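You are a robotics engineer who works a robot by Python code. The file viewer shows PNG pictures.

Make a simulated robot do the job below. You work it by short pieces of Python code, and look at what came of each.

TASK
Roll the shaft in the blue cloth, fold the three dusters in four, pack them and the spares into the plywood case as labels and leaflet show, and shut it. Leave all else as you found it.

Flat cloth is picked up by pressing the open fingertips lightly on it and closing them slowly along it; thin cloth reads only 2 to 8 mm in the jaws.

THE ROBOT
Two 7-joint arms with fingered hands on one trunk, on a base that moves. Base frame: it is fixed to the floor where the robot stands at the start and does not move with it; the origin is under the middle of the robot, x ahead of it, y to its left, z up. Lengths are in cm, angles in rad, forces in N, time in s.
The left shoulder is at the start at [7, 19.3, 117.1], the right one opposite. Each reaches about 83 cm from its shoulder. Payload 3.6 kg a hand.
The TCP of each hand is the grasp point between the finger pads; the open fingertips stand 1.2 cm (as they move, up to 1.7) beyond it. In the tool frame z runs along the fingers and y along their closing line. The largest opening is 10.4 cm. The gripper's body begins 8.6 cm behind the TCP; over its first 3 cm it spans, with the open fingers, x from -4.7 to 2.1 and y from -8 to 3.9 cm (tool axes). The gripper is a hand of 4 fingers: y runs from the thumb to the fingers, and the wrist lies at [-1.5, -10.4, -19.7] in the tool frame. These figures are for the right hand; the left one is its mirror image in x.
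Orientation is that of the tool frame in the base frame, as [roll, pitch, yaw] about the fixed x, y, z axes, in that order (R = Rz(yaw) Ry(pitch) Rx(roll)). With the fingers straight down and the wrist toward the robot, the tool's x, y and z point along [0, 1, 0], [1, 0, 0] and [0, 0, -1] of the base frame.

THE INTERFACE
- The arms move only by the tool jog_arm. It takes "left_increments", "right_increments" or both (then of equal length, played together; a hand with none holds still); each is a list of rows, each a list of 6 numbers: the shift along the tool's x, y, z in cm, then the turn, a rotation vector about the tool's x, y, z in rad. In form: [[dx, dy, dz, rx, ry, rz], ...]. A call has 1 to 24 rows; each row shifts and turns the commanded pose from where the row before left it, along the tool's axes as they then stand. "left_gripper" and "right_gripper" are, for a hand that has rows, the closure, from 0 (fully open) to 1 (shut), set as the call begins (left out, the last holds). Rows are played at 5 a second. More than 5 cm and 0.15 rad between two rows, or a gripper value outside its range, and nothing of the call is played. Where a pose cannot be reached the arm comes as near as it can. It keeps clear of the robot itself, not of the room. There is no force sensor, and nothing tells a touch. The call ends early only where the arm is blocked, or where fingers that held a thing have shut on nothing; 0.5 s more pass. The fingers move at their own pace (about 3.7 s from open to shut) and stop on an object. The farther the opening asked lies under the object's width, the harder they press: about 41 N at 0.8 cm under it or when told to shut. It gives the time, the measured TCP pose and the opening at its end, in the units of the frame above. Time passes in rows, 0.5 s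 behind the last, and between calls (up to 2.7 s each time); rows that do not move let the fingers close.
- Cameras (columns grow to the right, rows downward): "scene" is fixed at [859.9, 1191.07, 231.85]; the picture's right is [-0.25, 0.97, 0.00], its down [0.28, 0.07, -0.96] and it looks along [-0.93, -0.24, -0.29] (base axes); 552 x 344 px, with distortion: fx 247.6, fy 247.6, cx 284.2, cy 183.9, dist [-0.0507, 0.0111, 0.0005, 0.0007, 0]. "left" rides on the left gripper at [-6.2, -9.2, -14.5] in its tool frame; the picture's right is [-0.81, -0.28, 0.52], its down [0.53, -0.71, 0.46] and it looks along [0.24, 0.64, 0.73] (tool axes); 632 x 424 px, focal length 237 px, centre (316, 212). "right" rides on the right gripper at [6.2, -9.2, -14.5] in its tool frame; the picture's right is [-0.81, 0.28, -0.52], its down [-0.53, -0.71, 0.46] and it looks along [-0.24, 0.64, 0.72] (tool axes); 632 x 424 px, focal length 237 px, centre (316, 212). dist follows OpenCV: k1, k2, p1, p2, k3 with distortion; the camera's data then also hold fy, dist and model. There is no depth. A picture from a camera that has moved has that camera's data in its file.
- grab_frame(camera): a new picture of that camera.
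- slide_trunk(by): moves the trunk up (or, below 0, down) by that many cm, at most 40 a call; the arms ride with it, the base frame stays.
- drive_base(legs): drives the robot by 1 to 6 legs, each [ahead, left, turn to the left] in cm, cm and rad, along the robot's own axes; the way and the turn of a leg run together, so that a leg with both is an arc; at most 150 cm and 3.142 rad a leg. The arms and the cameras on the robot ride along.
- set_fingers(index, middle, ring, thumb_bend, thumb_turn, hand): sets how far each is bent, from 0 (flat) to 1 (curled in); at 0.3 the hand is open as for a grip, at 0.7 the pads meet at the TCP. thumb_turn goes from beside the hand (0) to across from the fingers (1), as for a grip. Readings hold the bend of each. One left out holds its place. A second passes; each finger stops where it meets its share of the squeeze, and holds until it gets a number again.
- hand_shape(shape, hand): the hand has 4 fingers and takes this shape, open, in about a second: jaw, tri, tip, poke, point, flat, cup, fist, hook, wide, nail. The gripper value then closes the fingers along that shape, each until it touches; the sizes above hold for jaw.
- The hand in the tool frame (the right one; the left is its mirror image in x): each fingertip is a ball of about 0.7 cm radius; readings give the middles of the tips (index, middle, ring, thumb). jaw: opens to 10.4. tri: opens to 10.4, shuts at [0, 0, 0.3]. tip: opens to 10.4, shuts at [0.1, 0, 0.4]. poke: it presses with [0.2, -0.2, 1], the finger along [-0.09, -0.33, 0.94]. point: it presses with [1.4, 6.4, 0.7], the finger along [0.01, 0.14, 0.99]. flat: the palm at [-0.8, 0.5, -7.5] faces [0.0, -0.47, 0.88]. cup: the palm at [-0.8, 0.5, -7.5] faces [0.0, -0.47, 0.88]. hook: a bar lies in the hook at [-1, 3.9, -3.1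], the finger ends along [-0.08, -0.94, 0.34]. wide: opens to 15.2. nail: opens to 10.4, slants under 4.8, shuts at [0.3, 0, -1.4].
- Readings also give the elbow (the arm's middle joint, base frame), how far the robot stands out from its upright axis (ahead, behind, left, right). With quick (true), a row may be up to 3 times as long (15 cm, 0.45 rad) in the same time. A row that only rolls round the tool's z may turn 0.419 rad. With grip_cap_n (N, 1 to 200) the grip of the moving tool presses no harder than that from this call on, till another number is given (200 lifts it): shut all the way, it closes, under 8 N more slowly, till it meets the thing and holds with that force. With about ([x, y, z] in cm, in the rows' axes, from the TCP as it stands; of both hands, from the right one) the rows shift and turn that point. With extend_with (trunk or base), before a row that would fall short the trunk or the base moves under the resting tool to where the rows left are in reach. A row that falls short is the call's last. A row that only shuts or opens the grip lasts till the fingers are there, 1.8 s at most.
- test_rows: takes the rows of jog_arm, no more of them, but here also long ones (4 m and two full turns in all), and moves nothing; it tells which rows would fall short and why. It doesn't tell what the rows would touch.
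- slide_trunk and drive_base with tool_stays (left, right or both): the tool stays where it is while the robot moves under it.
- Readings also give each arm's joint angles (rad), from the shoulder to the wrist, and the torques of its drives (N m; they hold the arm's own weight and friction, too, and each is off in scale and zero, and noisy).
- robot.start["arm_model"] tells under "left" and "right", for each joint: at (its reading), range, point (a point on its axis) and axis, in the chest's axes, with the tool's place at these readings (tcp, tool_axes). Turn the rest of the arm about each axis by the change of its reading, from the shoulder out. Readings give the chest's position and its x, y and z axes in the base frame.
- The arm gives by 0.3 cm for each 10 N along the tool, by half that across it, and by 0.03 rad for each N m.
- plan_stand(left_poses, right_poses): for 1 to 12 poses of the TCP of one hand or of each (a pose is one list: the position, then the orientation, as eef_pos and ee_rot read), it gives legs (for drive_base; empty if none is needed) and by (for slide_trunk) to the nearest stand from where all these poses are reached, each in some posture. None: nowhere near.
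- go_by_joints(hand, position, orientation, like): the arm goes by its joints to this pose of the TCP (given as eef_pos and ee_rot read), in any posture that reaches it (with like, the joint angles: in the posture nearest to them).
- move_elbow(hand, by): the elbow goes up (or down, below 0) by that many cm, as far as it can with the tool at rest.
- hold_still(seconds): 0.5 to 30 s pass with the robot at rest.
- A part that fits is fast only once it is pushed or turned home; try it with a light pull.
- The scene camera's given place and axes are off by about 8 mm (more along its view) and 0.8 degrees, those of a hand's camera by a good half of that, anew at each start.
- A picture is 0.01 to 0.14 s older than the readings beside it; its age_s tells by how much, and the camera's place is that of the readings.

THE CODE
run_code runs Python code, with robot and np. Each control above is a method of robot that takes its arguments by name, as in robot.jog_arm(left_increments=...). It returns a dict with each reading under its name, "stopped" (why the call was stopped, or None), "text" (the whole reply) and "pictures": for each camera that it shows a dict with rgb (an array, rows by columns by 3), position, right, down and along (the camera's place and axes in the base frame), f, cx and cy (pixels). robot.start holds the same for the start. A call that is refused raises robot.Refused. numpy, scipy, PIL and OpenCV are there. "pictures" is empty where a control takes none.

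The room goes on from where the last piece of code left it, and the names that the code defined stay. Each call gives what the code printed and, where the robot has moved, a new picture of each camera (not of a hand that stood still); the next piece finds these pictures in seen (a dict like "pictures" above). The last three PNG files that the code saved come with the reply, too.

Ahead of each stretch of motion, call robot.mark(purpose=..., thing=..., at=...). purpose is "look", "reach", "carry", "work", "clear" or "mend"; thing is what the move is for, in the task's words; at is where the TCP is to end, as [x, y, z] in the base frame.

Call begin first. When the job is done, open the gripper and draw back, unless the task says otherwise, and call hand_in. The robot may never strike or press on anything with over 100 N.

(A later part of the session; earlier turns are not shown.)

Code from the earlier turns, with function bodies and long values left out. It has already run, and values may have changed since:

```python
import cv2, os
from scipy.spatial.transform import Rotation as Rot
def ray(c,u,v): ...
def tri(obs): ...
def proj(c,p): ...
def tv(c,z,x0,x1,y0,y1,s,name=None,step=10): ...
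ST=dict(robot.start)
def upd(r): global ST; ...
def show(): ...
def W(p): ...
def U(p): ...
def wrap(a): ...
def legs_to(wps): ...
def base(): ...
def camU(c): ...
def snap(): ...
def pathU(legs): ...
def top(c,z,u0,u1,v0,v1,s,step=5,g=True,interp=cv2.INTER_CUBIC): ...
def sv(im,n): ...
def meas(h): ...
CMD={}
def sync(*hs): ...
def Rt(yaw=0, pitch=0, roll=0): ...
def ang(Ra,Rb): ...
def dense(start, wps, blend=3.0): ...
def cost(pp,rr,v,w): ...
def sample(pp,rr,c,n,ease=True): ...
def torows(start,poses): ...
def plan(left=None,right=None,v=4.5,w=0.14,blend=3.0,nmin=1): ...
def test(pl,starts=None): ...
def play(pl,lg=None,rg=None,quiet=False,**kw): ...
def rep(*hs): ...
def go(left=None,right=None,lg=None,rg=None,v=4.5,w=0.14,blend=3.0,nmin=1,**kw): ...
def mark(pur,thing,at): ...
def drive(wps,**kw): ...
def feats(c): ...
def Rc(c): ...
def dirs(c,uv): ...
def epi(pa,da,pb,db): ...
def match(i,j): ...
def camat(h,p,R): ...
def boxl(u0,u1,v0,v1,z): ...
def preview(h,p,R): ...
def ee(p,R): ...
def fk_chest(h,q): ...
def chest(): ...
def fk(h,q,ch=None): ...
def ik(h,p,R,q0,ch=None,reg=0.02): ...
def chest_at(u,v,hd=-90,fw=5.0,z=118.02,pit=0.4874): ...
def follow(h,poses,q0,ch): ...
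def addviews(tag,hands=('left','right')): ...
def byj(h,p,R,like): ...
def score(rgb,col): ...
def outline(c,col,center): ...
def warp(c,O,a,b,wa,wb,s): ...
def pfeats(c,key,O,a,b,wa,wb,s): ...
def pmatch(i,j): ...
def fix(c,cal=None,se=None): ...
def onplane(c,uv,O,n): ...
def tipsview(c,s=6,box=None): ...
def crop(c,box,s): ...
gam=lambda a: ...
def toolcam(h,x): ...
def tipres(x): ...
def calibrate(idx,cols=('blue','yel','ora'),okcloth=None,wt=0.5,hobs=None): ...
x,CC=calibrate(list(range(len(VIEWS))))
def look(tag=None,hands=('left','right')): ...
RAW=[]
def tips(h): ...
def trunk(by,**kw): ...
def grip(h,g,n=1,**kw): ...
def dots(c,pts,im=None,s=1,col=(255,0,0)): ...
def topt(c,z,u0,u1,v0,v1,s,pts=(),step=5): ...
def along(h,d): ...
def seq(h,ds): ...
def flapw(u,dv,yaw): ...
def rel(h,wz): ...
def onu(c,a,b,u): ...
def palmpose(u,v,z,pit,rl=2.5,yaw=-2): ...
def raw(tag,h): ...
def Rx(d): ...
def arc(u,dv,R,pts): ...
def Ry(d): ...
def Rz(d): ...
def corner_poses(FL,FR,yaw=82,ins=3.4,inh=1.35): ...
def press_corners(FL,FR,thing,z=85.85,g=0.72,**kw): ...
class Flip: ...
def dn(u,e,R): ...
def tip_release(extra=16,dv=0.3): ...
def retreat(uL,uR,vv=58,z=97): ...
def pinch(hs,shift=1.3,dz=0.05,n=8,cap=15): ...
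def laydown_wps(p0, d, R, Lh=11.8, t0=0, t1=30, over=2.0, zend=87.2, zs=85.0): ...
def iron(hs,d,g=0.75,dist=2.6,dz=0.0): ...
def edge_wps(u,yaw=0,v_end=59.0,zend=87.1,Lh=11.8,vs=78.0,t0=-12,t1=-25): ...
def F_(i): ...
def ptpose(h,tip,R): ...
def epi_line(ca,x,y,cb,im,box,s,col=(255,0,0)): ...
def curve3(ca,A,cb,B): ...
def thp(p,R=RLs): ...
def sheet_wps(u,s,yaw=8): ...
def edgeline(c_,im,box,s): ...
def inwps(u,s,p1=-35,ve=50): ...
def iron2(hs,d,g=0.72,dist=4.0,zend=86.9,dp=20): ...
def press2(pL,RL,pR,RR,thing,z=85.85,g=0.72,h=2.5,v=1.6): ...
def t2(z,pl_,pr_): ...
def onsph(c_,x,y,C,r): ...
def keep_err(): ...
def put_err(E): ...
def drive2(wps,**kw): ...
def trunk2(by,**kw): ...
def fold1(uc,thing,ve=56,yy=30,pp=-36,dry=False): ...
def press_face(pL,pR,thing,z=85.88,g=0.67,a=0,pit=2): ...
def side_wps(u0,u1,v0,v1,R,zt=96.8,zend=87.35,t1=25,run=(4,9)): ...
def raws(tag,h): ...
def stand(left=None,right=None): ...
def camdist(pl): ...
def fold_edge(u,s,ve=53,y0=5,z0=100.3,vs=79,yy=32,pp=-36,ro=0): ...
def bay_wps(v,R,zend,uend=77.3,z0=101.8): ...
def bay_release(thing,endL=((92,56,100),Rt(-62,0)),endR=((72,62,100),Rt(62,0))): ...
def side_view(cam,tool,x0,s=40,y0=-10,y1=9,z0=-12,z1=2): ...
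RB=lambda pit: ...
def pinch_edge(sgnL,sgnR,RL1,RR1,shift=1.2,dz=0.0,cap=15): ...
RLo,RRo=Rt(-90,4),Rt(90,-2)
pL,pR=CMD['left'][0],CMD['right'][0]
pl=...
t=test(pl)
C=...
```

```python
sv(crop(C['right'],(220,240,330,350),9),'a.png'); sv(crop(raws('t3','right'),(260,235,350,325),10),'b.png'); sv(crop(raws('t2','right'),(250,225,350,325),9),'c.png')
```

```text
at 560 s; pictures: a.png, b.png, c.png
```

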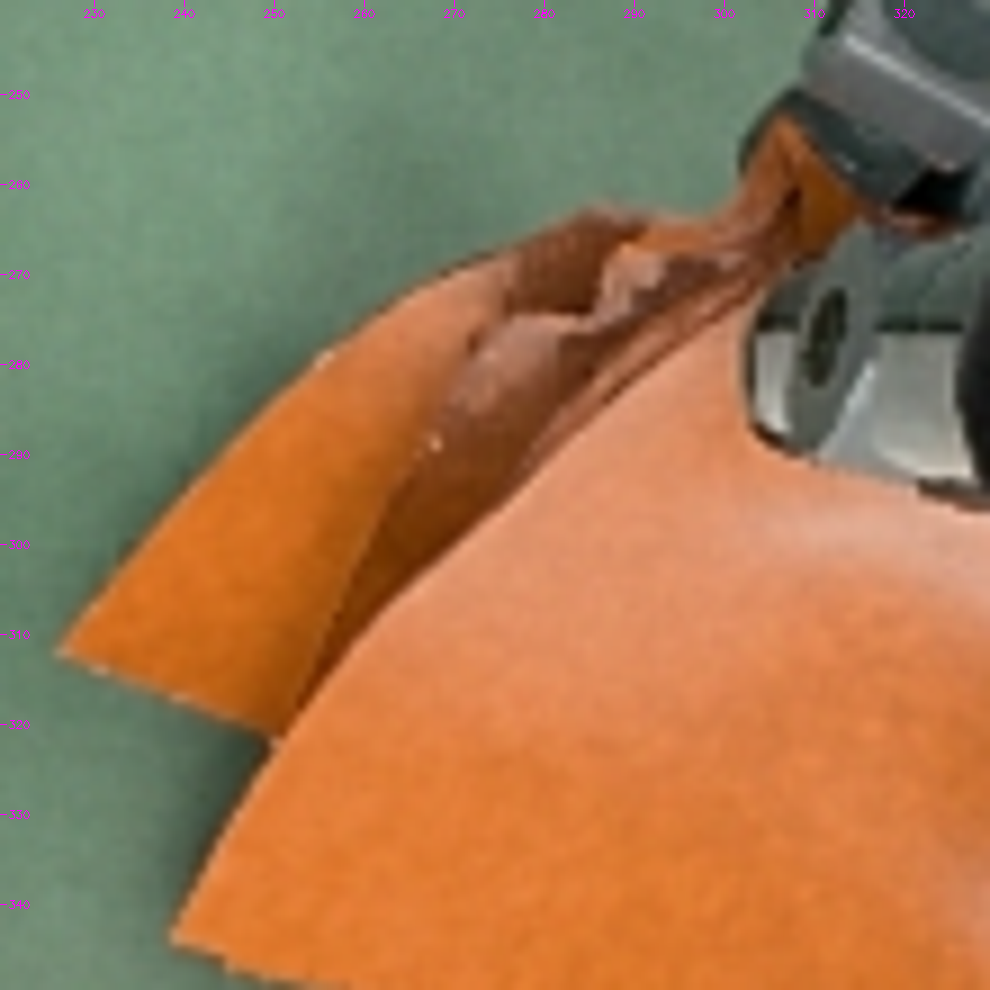

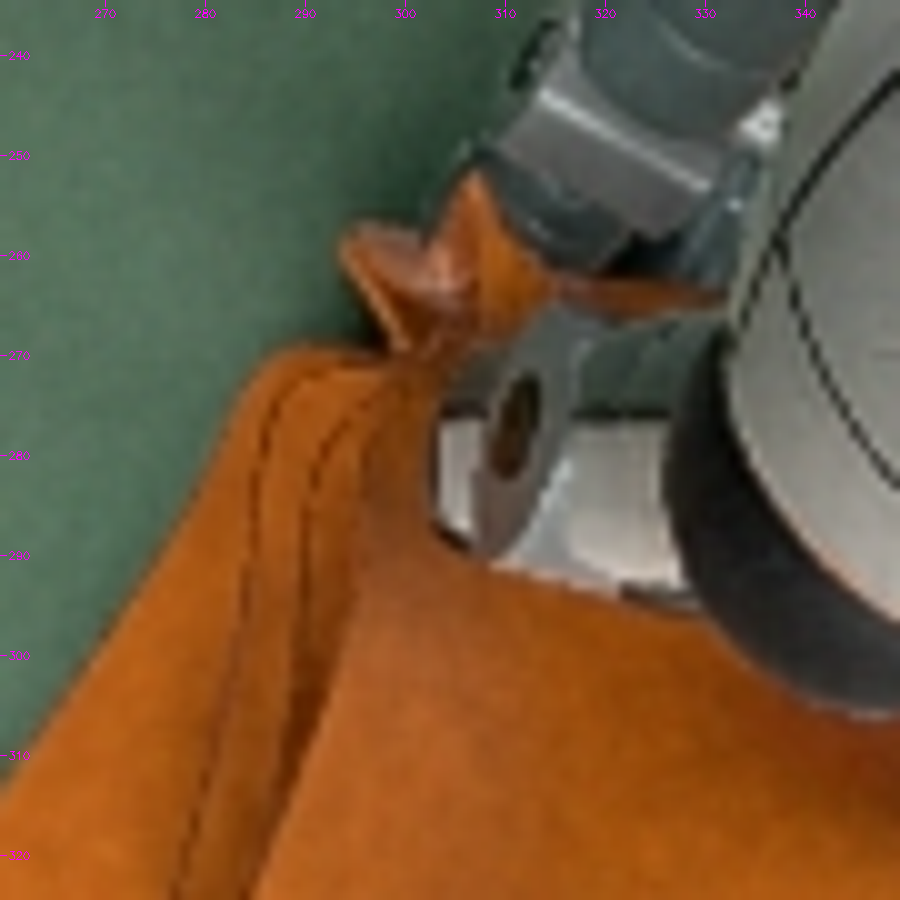

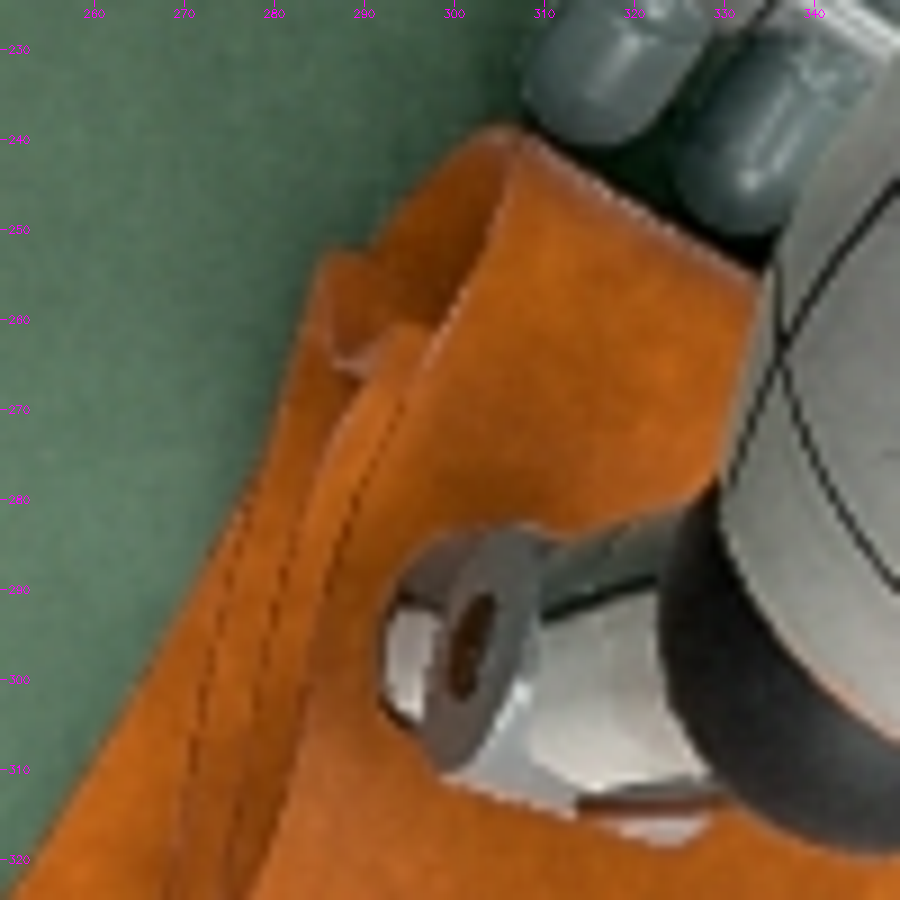

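```python
pl=plan(left=[((183,57,98.5),Rt(-90,0)),((187.6,55.7,101.8),Rt(-90,0))],right=[((182.8,65.25,98.5),Rt(90,0)),((187.4,63.95,101.8),Rt(90,0))],v=2.2); t=test(pl); print(t,camdist(pl))
if t.startswith('every'):
    play(pl); print(ST['left_fingertips'],ST['right_fingertips'])
    C=look('t5'); sv(crop(C['right'],(200,200,430,400),4),'c.png')
    drive2([(88,103.3,-90)])
    C=look('t6'); sv(crop(C['left'],(260,150,500,370),4),'a.png'); sv(crop(C['right'],(100,200,450,424),3),'b.png')
```

```text
every row is in reach
left fingertips at the last pose, as now bent (base frame): [[158.5, 114.3, 101.7], [159.3, 112.4, 101.8], [160.1, 110.9, 102.1], [160.1, 114.2, 101.9]]
right fingertips at the last pose, as now bent (base frame): [[156.6, 121.6, 101.7], [157.2, 120.3, 101.6], [157.5, 118.7, 101.9], [155.4, 120.5, 101.7]] 20.34754284919923
left at [187.4   55.62 102.1 ] err [-0.2  -0.08  0.3 ] rot err [ 0.003 -0.007  0.007] w 0.0 q [ 1.64  0.77 -1.26  1.66  1.81 -1.22 -0.77] elb [217.  75. 119.]
right at [187.52  63.67 102.06] err [ 0.12 -0.28  0.26] rot err [-0.004  0.007 -0.007] w 0.0 q [ 1.4   0.3  -1.05  1.85  1.29 -1.38 -0.23] elb [152.  71. 111.]
[[-0.88, 0.45, 0.36], [1.23, 0.23, 0.25], [2.77, 0.0, 0.03], [-0.29, -1.13, 0.19]] [[0.33, 0.13, 0.25], [-1.08, 0.28, 0.42], [-2.76, 0.08, 0.09], [-0.35, -1.3, 0.27]]
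base [ 87.7 103.7 -90. ]
left at [ 96.95  55.5  102.09] err [-0.2  -0.08  0.3 ] rot err [ 0.003 -0.007  0.007] w 0.0 q [ 1.64  0.77 -1.26  1.66  1.81 -1.22 -0.77] elb [127.  75. 119.]
right at [ 97.09  63.55 102.04] err [ 0.12 -0.28  0.26] rot err [-0.004  0.007 -0.007] w 0.0 q [ 1.4   0.3  -1.05  1.85  1.29 -1.38 -0.23] elb [ 62.  72. 111.]
at 572 s; pictures: scene, right, left, c.png, a.png, b.png
```

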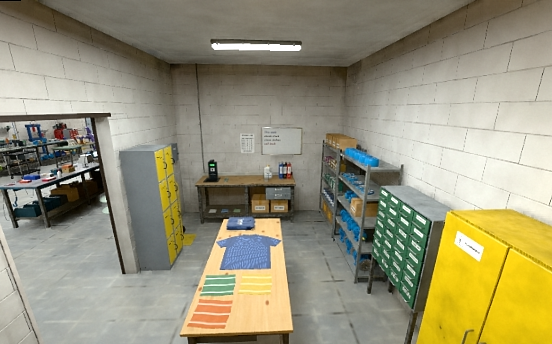

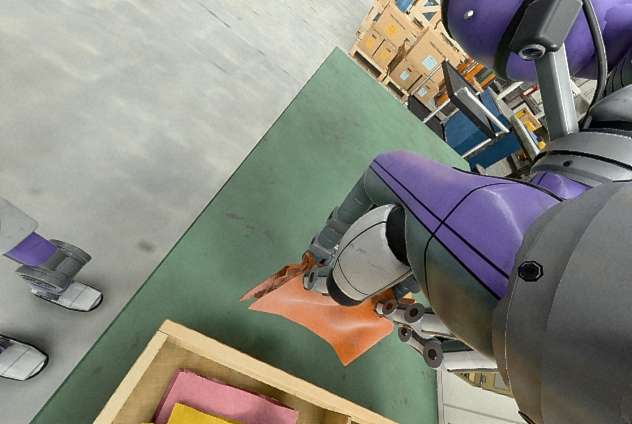

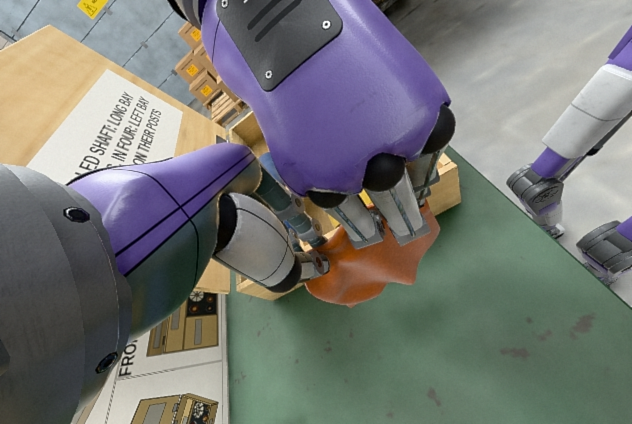

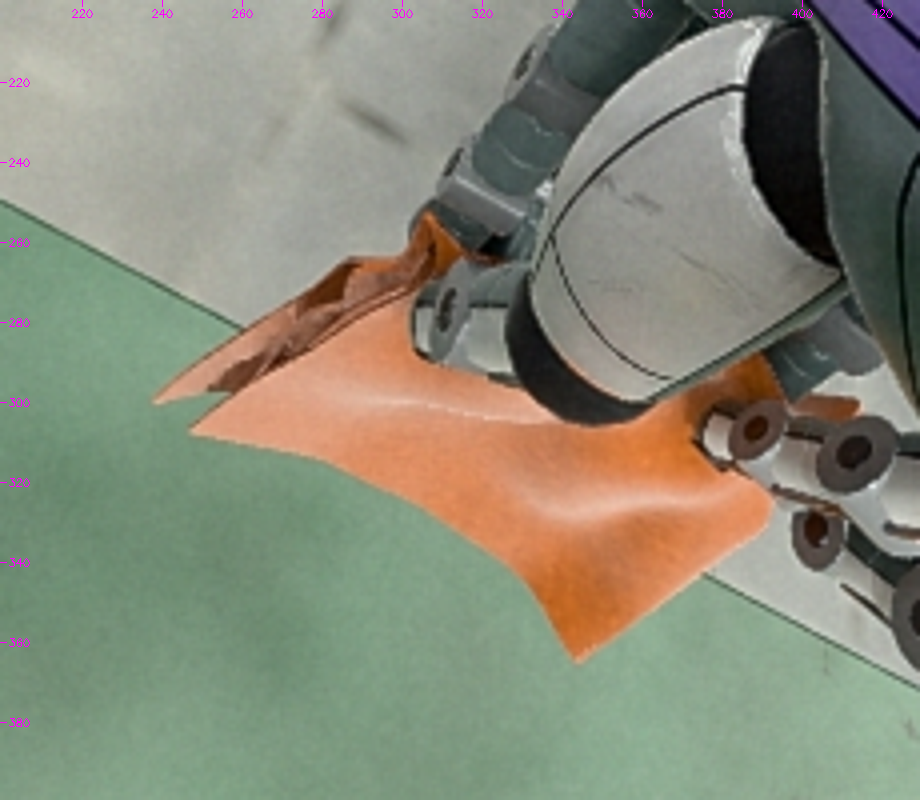

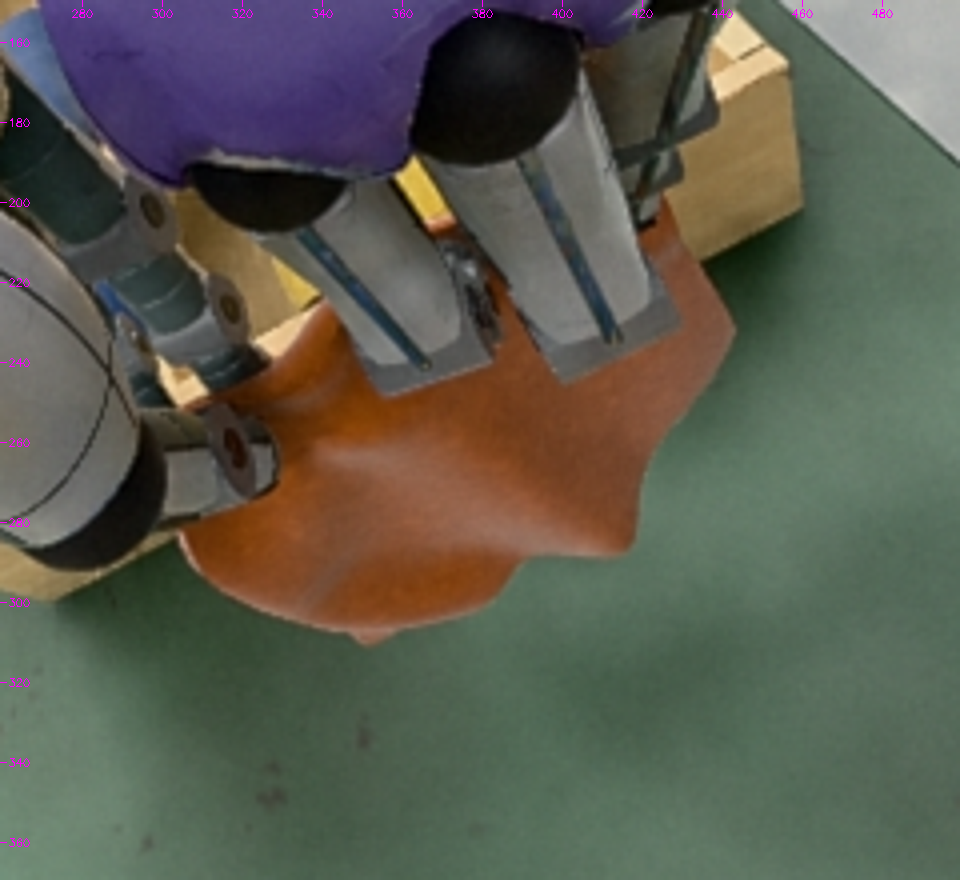

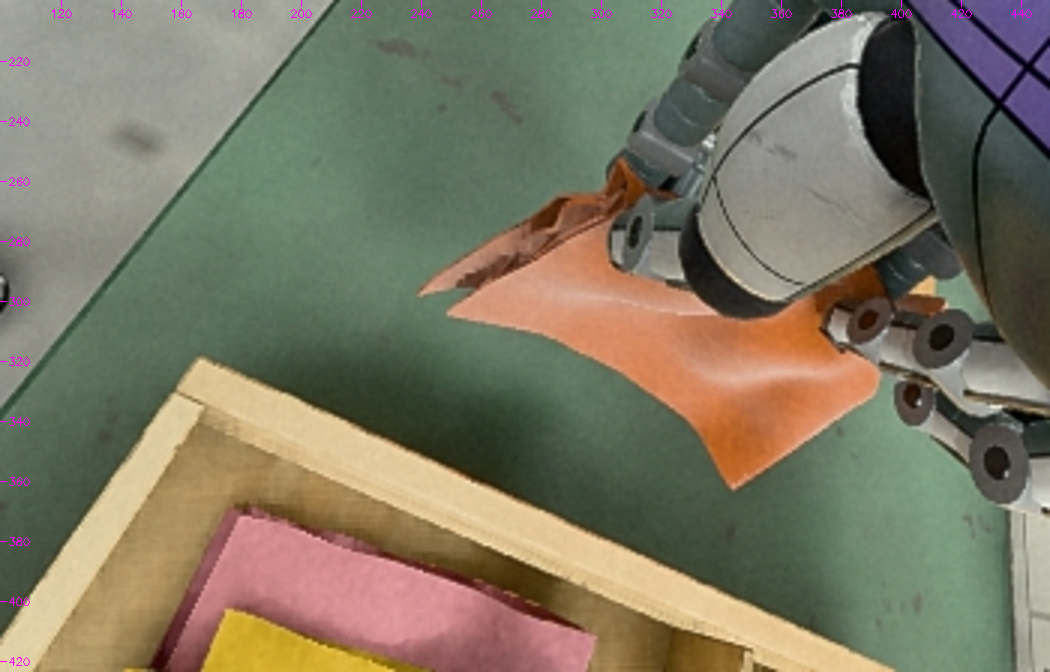

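```python
o,d=ray(C['right'],343,362); print([(o+d*(vv-o[1])/d[1]).round(1) for vv in (51,52,53,54)])
def wps_o(v,R,du):
    T=lambda t:Rot.from_rotvec(np.array([0,-1,0])*np.radians(t)).as_matrix()@R
    return [((96+du,v,99.0),T(4)),((90+du,v,98.0),T(14)),((84+du,v,95.6),T(20)),((79.0+du,v,92.2),T(20)),((77.4+du,v,89.8),T(18))]
pl=plan(left=wps_o(55.7,Rt(-90,0),0),right=wps_o(63.95,Rt(90,0),-0.2),v=2.2,blend=2.0); t=test(pl); print(t)
if t.startswith('every'):
    play(pl)
    C=look('t7'); sv(crop(C['left'],(230,130,632,424),2.5),'a.png'); sv(crop(C['right'],(180,120,450,400),3.5),'b.png')
```

```text
[array([94.5, 51. , 90. ]), array([94.1, 52. , 91.4]), array([93.8, 53. , 92.8]), array([93.5, 54. , 94.2])]
every row is in reach
left fingertips at the last pose, as now bent (base frame): [[54.6, 78.4, 89.5], [55.4, 76.5, 89.6], [56.0, 75.0, 90.0], [56.0, 78.3, 90.1]]
right fingertips at the last pose, as now bent (base frame): [[52.5, 85.8, 89.9], [53.1, 84.6, 89.9], [53.4, 83.0, 90.1], [51.4, 84.8, 89.5]]
left at [77.37 55.55 89.94] err [-0.03 -0.15  0.14] rot err [-0.002 -0.005  0.011] w 0.0 q [ 1.62  0.05 -1.55  1.17  1.44 -1.17 -0.46] elb [106.  69. 116.]
right at [77.33 63.79 90.2 ] err [ 0.13 -0.16  0.4 ] rot err [-0.005  0.004 -0.008] w 0.0 q [ 0.82  0.87 -0.72  1.81  1.78 -1.08 -1.14] elb [ 46.  87. 107.]
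at 576 s; pictures: scene, right, left, a.png, b.png
```

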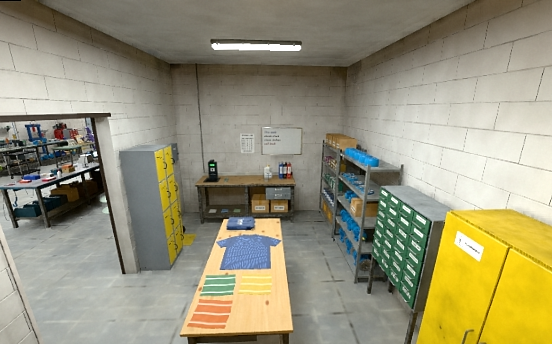

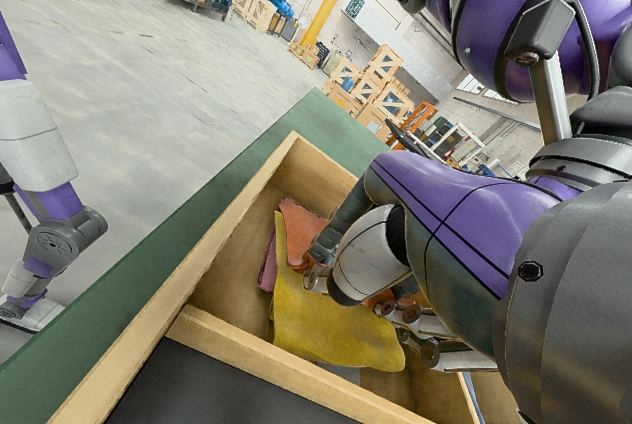

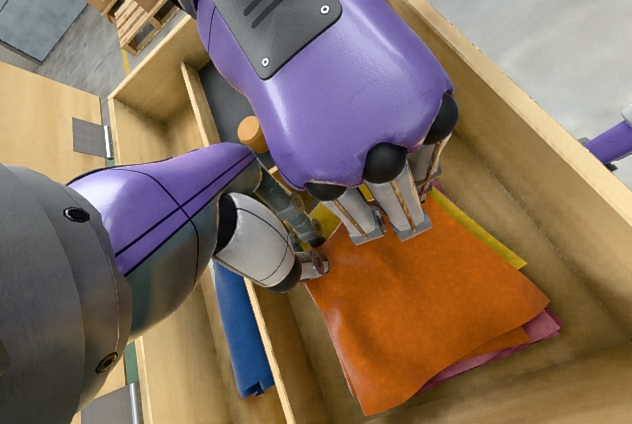

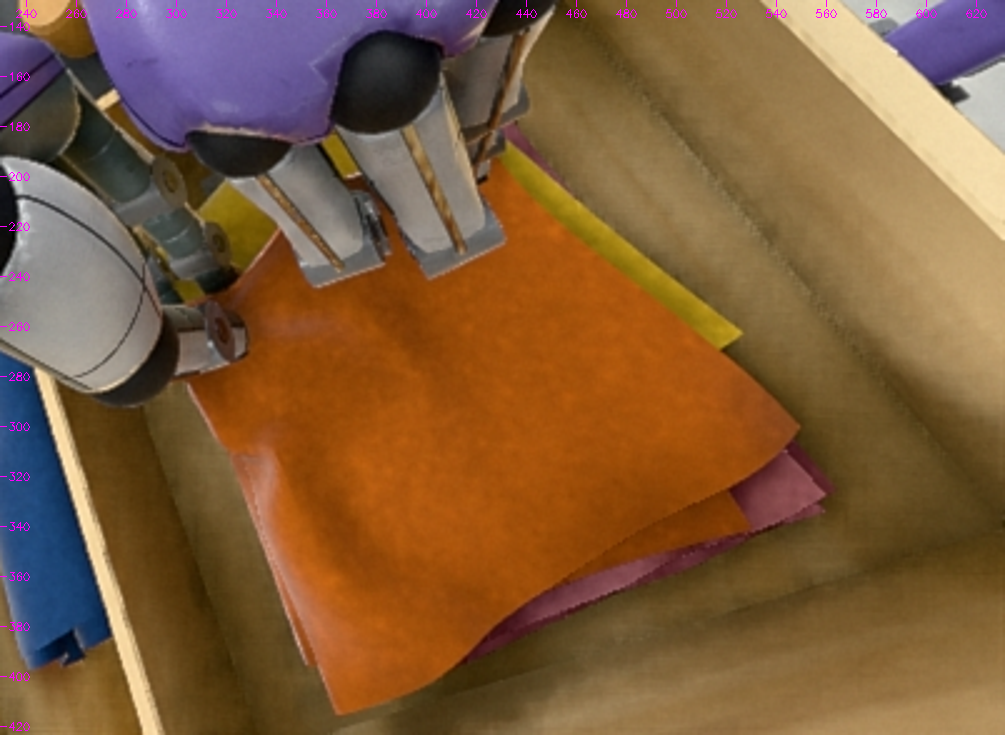

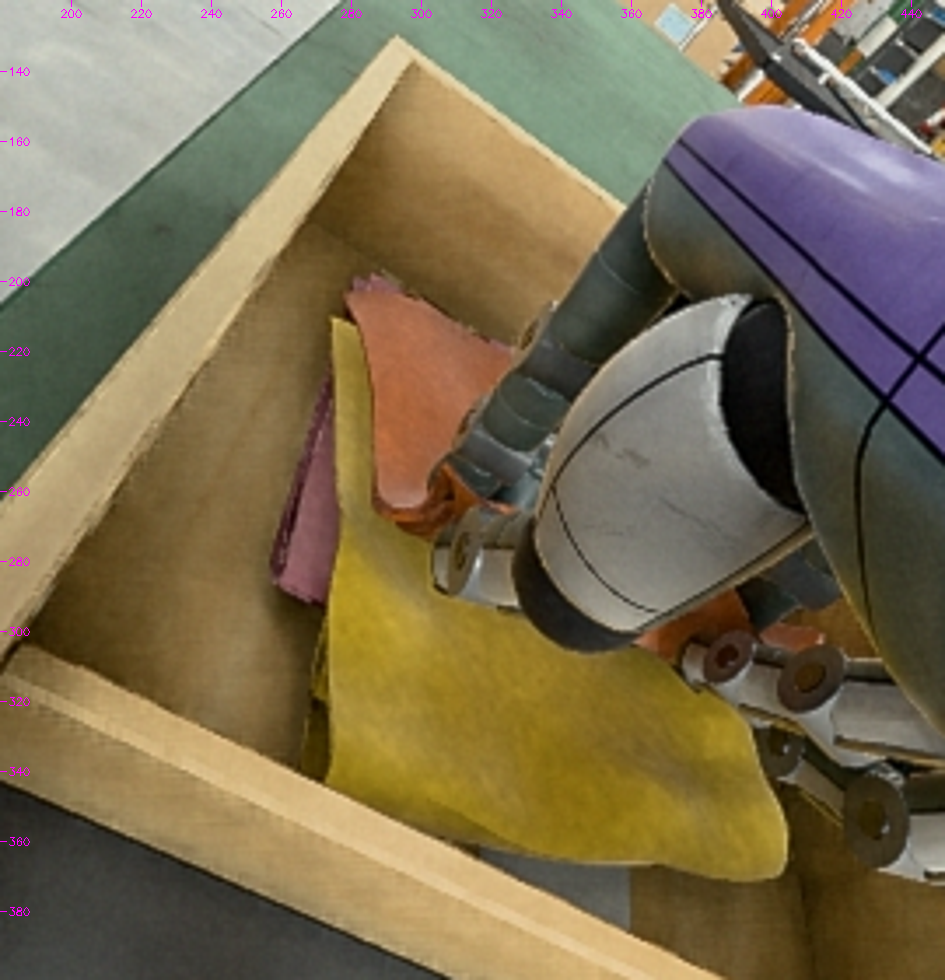

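```python
ok=bay_release('orange duster',endL=((92,54,101),Rt(-45,0)),endR=((60,60,102),Rt(45,0))); print(ok)
C=look('t8'); sv(C['left']['rgb'],'a.png'); sv(C['right']['rgb'],'b.png')
sv(np.hstack([topt(C[h],88,66,94,46,74,20) for h in ('left','right')]),'c.png')
```

```text
left at [ 92.    53.92 101.27] err [-0.   -0.08  0.27] rot err [ 0.003 -0.003  0.005] w 2.82 q [ 1.67  0.72 -1.37  1.92  1.14 -1.07  0.45] elb [126.  74. 119.]
right at [ 60.22  60.02 102.51] err [0.22 0.02 0.51] rot err [-0.005  0.002 -0.005] w 2.9 q [ 0.97  1.35 -0.59  2.04  1.57 -1.05 -0.23] elb [ 39.  92. 119.]
True
at 581 s; pictures: scene, right, left, a.png, b.png, c.png
```

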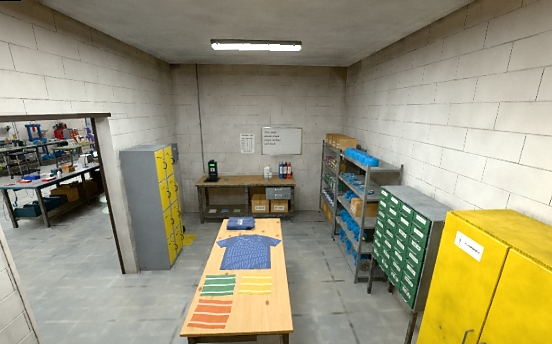

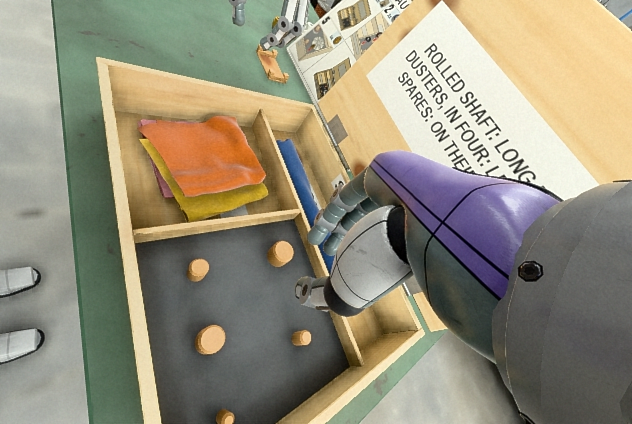

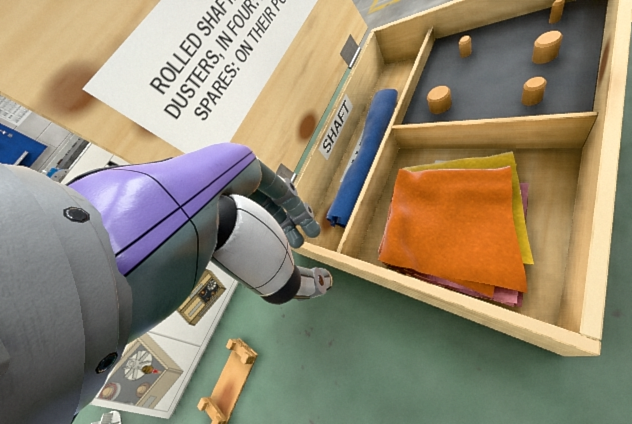

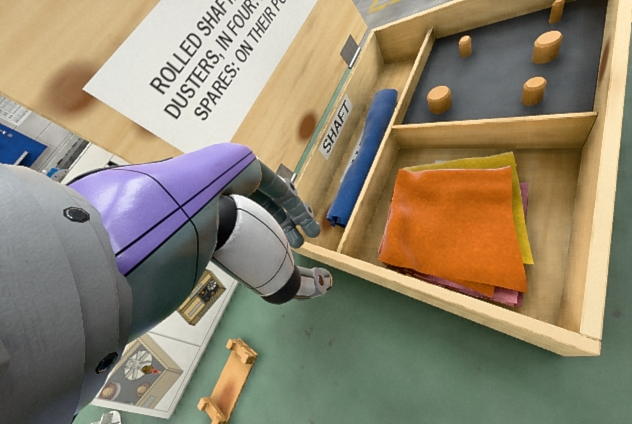

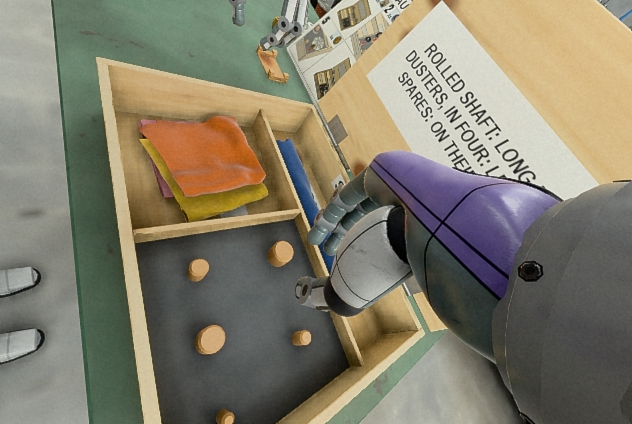

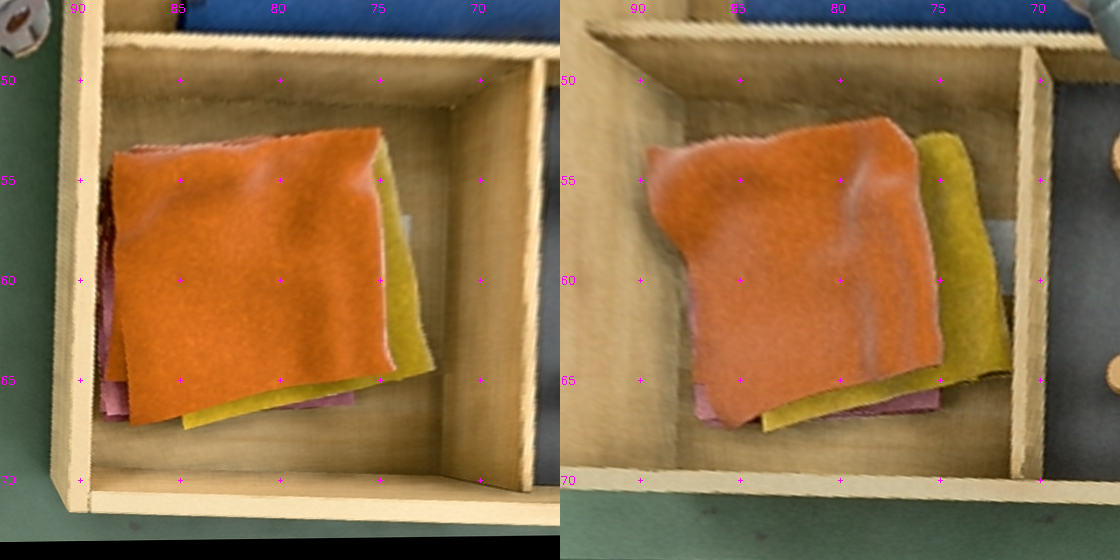

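```python
sv(crop(C['left'],(410,0,590,130),6),'a.png'); sv(crop(C['right'],(170,225,330,424),5),'b.png')
rows=[]
for i,r_ in enumerate(RAW):
    c=fix(r_); P_=np.array([[101,26,93.],[85,26,93],[117,26,93],[101,22,105]])
    zz=(P_-c['position'])@c['along']; uv=proj(c,P_)
    ins=((zz>0)&(uv[:,0]>0)&(uv[:,0]<632)&(uv[:,1]>0)&(uv[:,1]<424)).sum()
    if ins>=3: rows.append((round(float(np.linalg.norm(P_[0]-c['position'])),1),i,r_['tag'],r_['hand'],ins))
print(sorted(rows)[:25]); print(type(CC),len(CC))
```

```text
[(27.8, 0, 'V7', 'left', np.int64(4)), (37.5, 46, 'g4', 'left', np.int64(4)), (43.8, 33, 't0', 'right', np.int64(4)), (43.8, 48, 'g5', 'left', np.int64(3)), (44.9, 248, 's7', 'left', np.int64(3)), (45.0, 34, 't1', 'left', np.int64(3)), (45.6, 208, 'k3', 'left', np.int64(3)), (45.6, 210, 'r0', 'left', np.int64(3)), (45.7, 264, 't8', 'left', np.int64(4)), (46.1, 11, 'flap3', 'right', np.int64(4)), (46.6, 26, 'flat7', 'left', np.int64(3)), (46.6, 224, 'r7', 'left', np.int64(3)), (46.7, 226, 'r8', 'left', np.int64(3)), (46.7, 228, 'r9', 'left', np.int64(3)), (46.7, 230, 'r10', 'left', np.int64(3)), (47.1, 232, 'r11', 'left', np.int64(4)), (47.2, 20, 'flat4', 'left', np.int64(4)), (48.1, 47, 'g4', 'right', np.int64(4)), (48.1, 49, 'g5', 'right', np.int64(4)), (48.2, 13, 'flat0', 'right', np.int64(4)), (48.2, 15, 'flat1', 'right', np.int64(4)), (48.2, 17, 'flat2', 'right', np.int64(4)), (48.2, 19, 'flat3', 'right', np.int64(4)), (48.2, 21, 'flat4', 'right', np.int64(4)), (48.2, 23, 'flat5', 'right', np.int64(4))]
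<class 'dict'> 12
at 581 s; pictures: a.png, b.png
```

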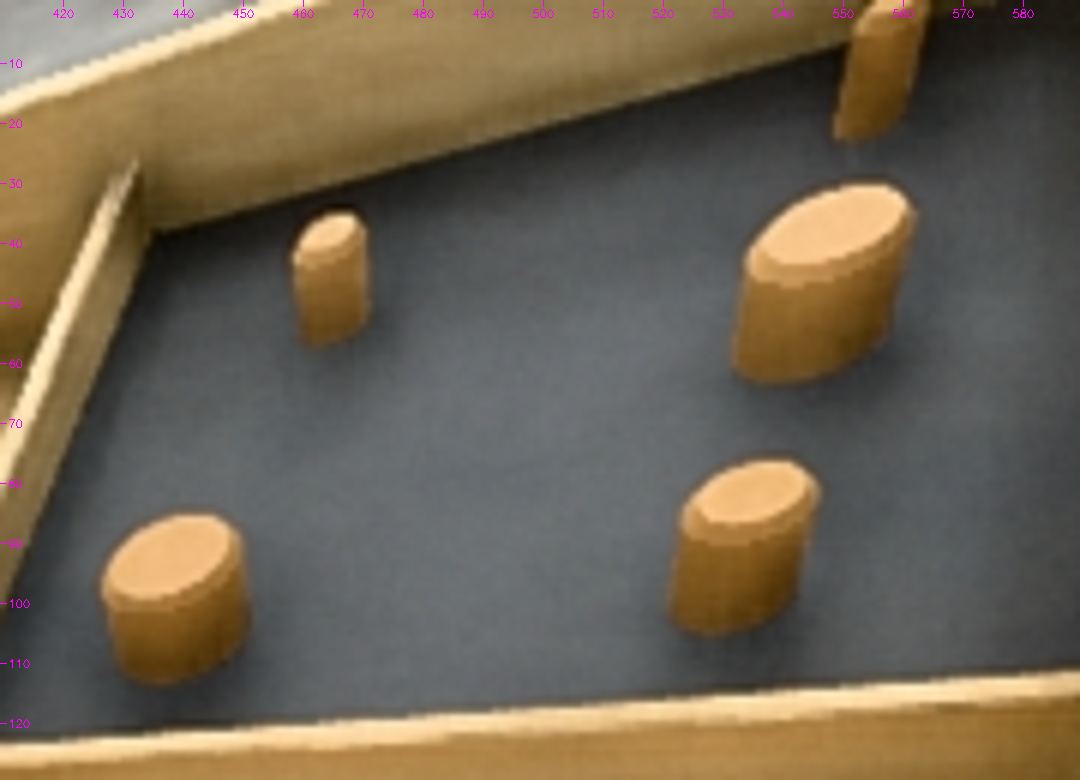

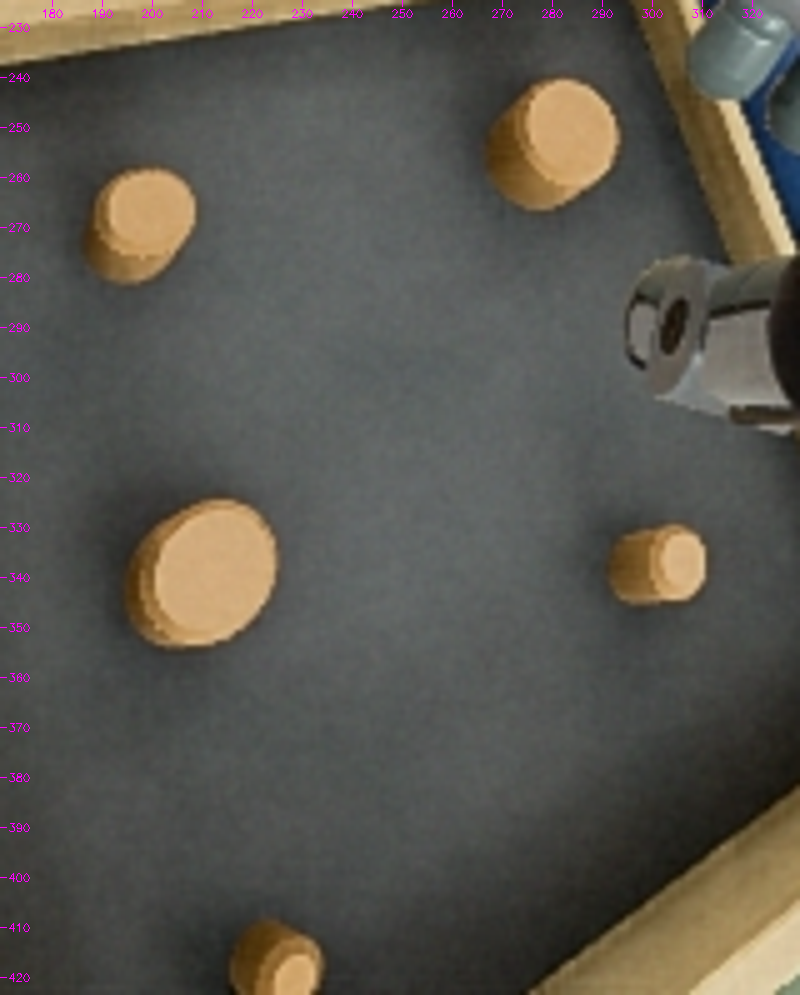

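```python
cL,cR=C['left'],C['right']
PP={'RL':((438.2,92.0),(283.6,250.3)),'FL':((534.7,81.3),(199.3,265.8)),'FM':((548.2,37.0),(212.3,337.8)),'RR':((464.3,38.0),(306.0,336.8)),'FR':((558.5,0.5),(228.0,419.3))}
POST={}
for k,(a,b) in PP.items():
    p,e=tri([(cL,*a),(cR,*b)]); POST[k]=p; print(k,p,e)
sv(crop(fix(RAW[0]),(0,0,632,424),2),'a.png')
print(CC.keys())
sv(np.hstack([topt(cR,90.8,46,72,48,72,26,step=2),topt(cL,90.8,46,72,48,72,26,step=2)]),'b.png')
```

```text
RL [64.27 55.38 90.77] [0.05, 0.05]
FL [65.09 65.25 90.81] [0.04, 0.04]
FM [58.12 65.75 90.76] [0.05, 0.05]
RR [54.03 56.61 90.77] [0.02, 0.02]
FR [51.58 66.13 90.68] [0.05, 0.05]
dict_keys([0, 1, 2, 3, 4, 5, 6, 7, 8, 9, 10, 11])
at 581 s; pictures: a.png, b.png
```

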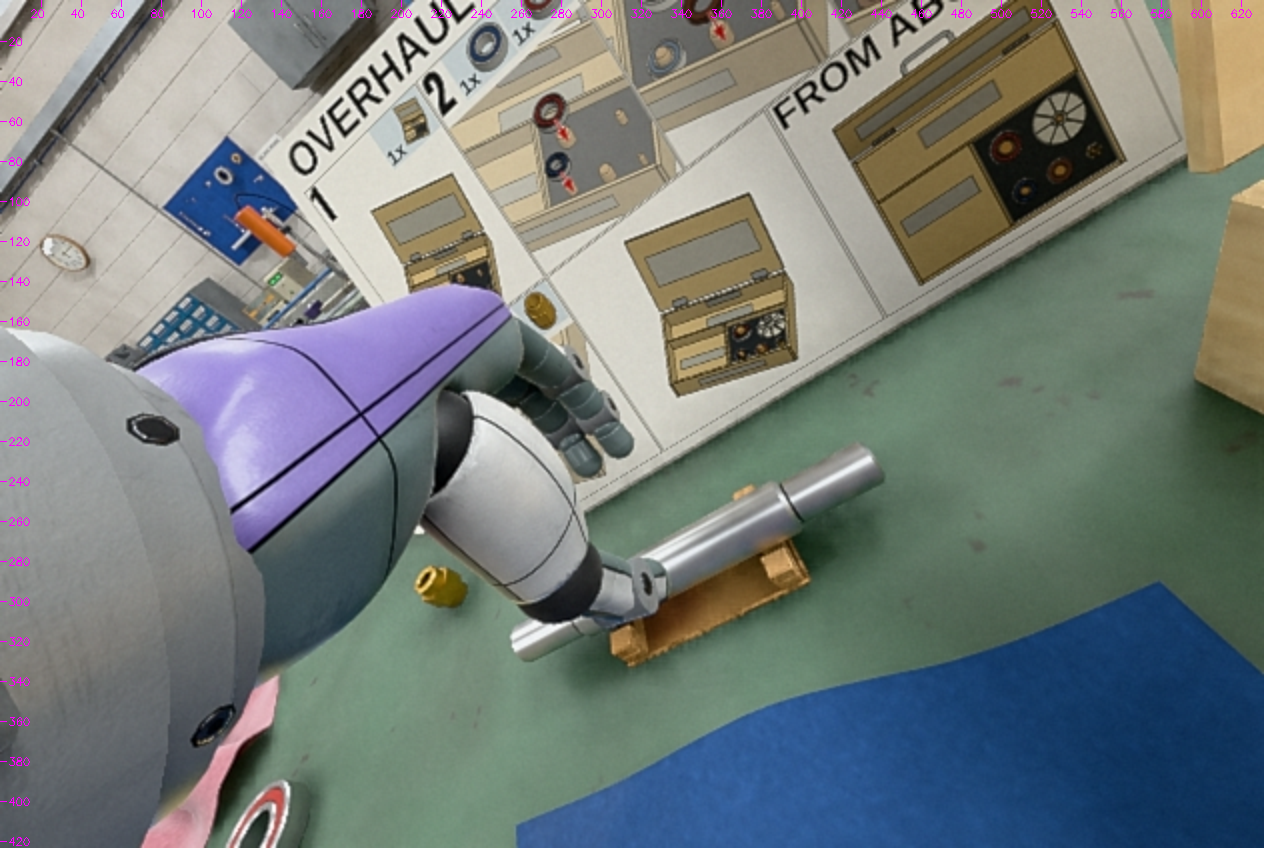

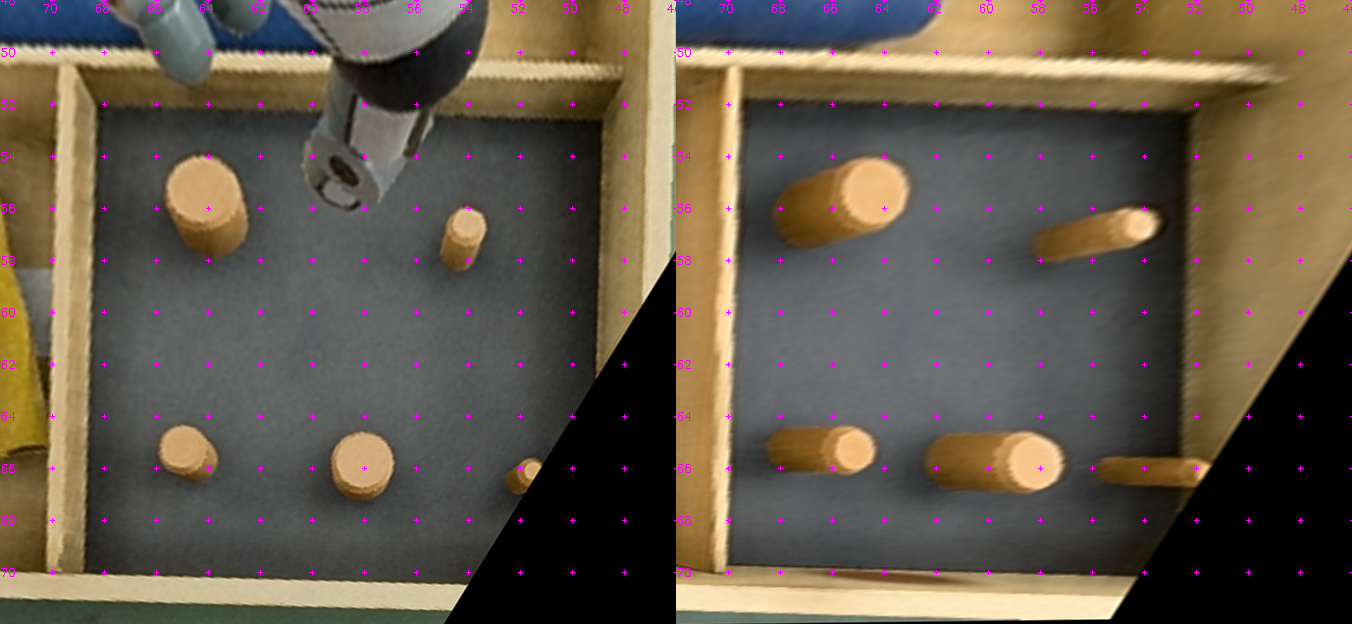

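```python
SP={'red':(145,39.5,86),'nut':(130.3,28.5,86.5),'seal':(157.5,18.5,85.5),'blue':(148.5,10.5,86),'imp':(134.5,15,86.5)}
def occl(c,uv):
    x,y=uv
    if c['hand']=='left': return x<335 and y>135 and (y<320 or x<200)
    return x>285 and y>145 and (y<325 or x>430)
best={}
for k,P_ in SP.items():
    rows=[]
    for i,r_ in enumerate(RAW):
        c=fix(r_); P=np.array([P_],float); zz=((P-c['position'])@c['along'])[0]; uv=proj(c,P)[0]
        if zz>0 and 25<uv[0]<607 and 25<uv[1]<399 and not occl(c,uv): rows.append((round(float(zz),1),i,r_['tag'],r_['hand']))
    best[k]=sorted(rows)[:8]; print(k,best[k])
def patch(i,P_,half=6.0,S=300):
    c=fix(RAW[i]); P=np.array(P_,float); d=P-c['position']; D=np.linalg.norm(d); d/=D
    rt=np.cross(d,[0,0,1]); rt/=np.linalg.norm(rt); dn=np.cross(d,rt)
    a=np.linspace(-half,half,S); X,Y=np.meshgrid(a,a); pts=P+X.reshape(-1,1)*rt+Y.reshape(-1,1)*dn
    uv=proj(c,pts).reshape(S,S,2).astype(np.float32)
    im=cv2.remap(np.asarray(c['rgb']).astype(np.uint8),uv[...,0],uv[...,1],cv2.INTER_CUBIC)
    cv2.putText(im,f"{i} el{np.degrees(np.arcsin(-d[2])):.0f} D{D:.0f}",(3,12),0,.4,(255,255,255),1); return im
sv(np.vstack([np.hstack([patch(b[1],SP[k],6.0 if k=='imp' else 4.0,230) for b in best[k][:6]]) for k in SP]),'a.png')
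```

```text
red [(18.0, 135, 'y38', 'right'), (19.1, 134, 'y38', 'left'), (19.5, 143, 'y42', 'right'), (20.1, 73, 'y9', 'right'), (20.9, 142, 'y42', 'left'), (21.3, 72, 'y9', 'left'), (22.2, 85, 'y15', 'right'), (22.2, 87, 's66', 'right')]
nut [(22.4, 135, 'y38', 'right'), (25.1, 143, 'y42', 'right'), (25.7, 73, 'y9', 'right'), (28.3, 85, 'y15', 'right'), (28.3, 87, 's66', 'right'), (36.6, 70, 'y8', 'left'), (37.7, 242, 's4', 'left'), (38.1, 139, 'y40', 'right')]
seal [(25.1, 134, 'y38', 'left'), (28.9, 183, 'p1', 'right'), (29.1, 142, 'y42', 'left'), (30.1, 72, 'y9', 'left'), (39.1, 191, 'p5', 'right'), (40.7, 188, 'p4', 'left'), (43.0, 187, 'p3', 'right'), (43.4, 190, 'p5', 'left')]
blue [(37.0, 183, 'p1', 'right'), (44.5, 189, 'p4', 'right'), (46.6, 188, 'p4', 'left'), (47.0, 191, 'p5', 'right'), (47.9, 139, 'y40', 'right'), (49.2, 190, 'p5', 'left'), (49.3, 138, 'y40', 'left'), (49.4, 187, 'p3', 'right')]
imp [(30.9, 195, 'p7', 'right'), (33.9, 165, 'o3', 'right'), (38.2, 8, 'flap2', 'left'), (41.9, 183, 'p1', 'right'), (46.6, 139, 'y40', 'right'), (47.0, 190, 'p5', 'left'), (47.8, 70, 'y8', 'left'), (48.0, 189, 'p4', 'right')]
at 581 s; pictures: a.png
```

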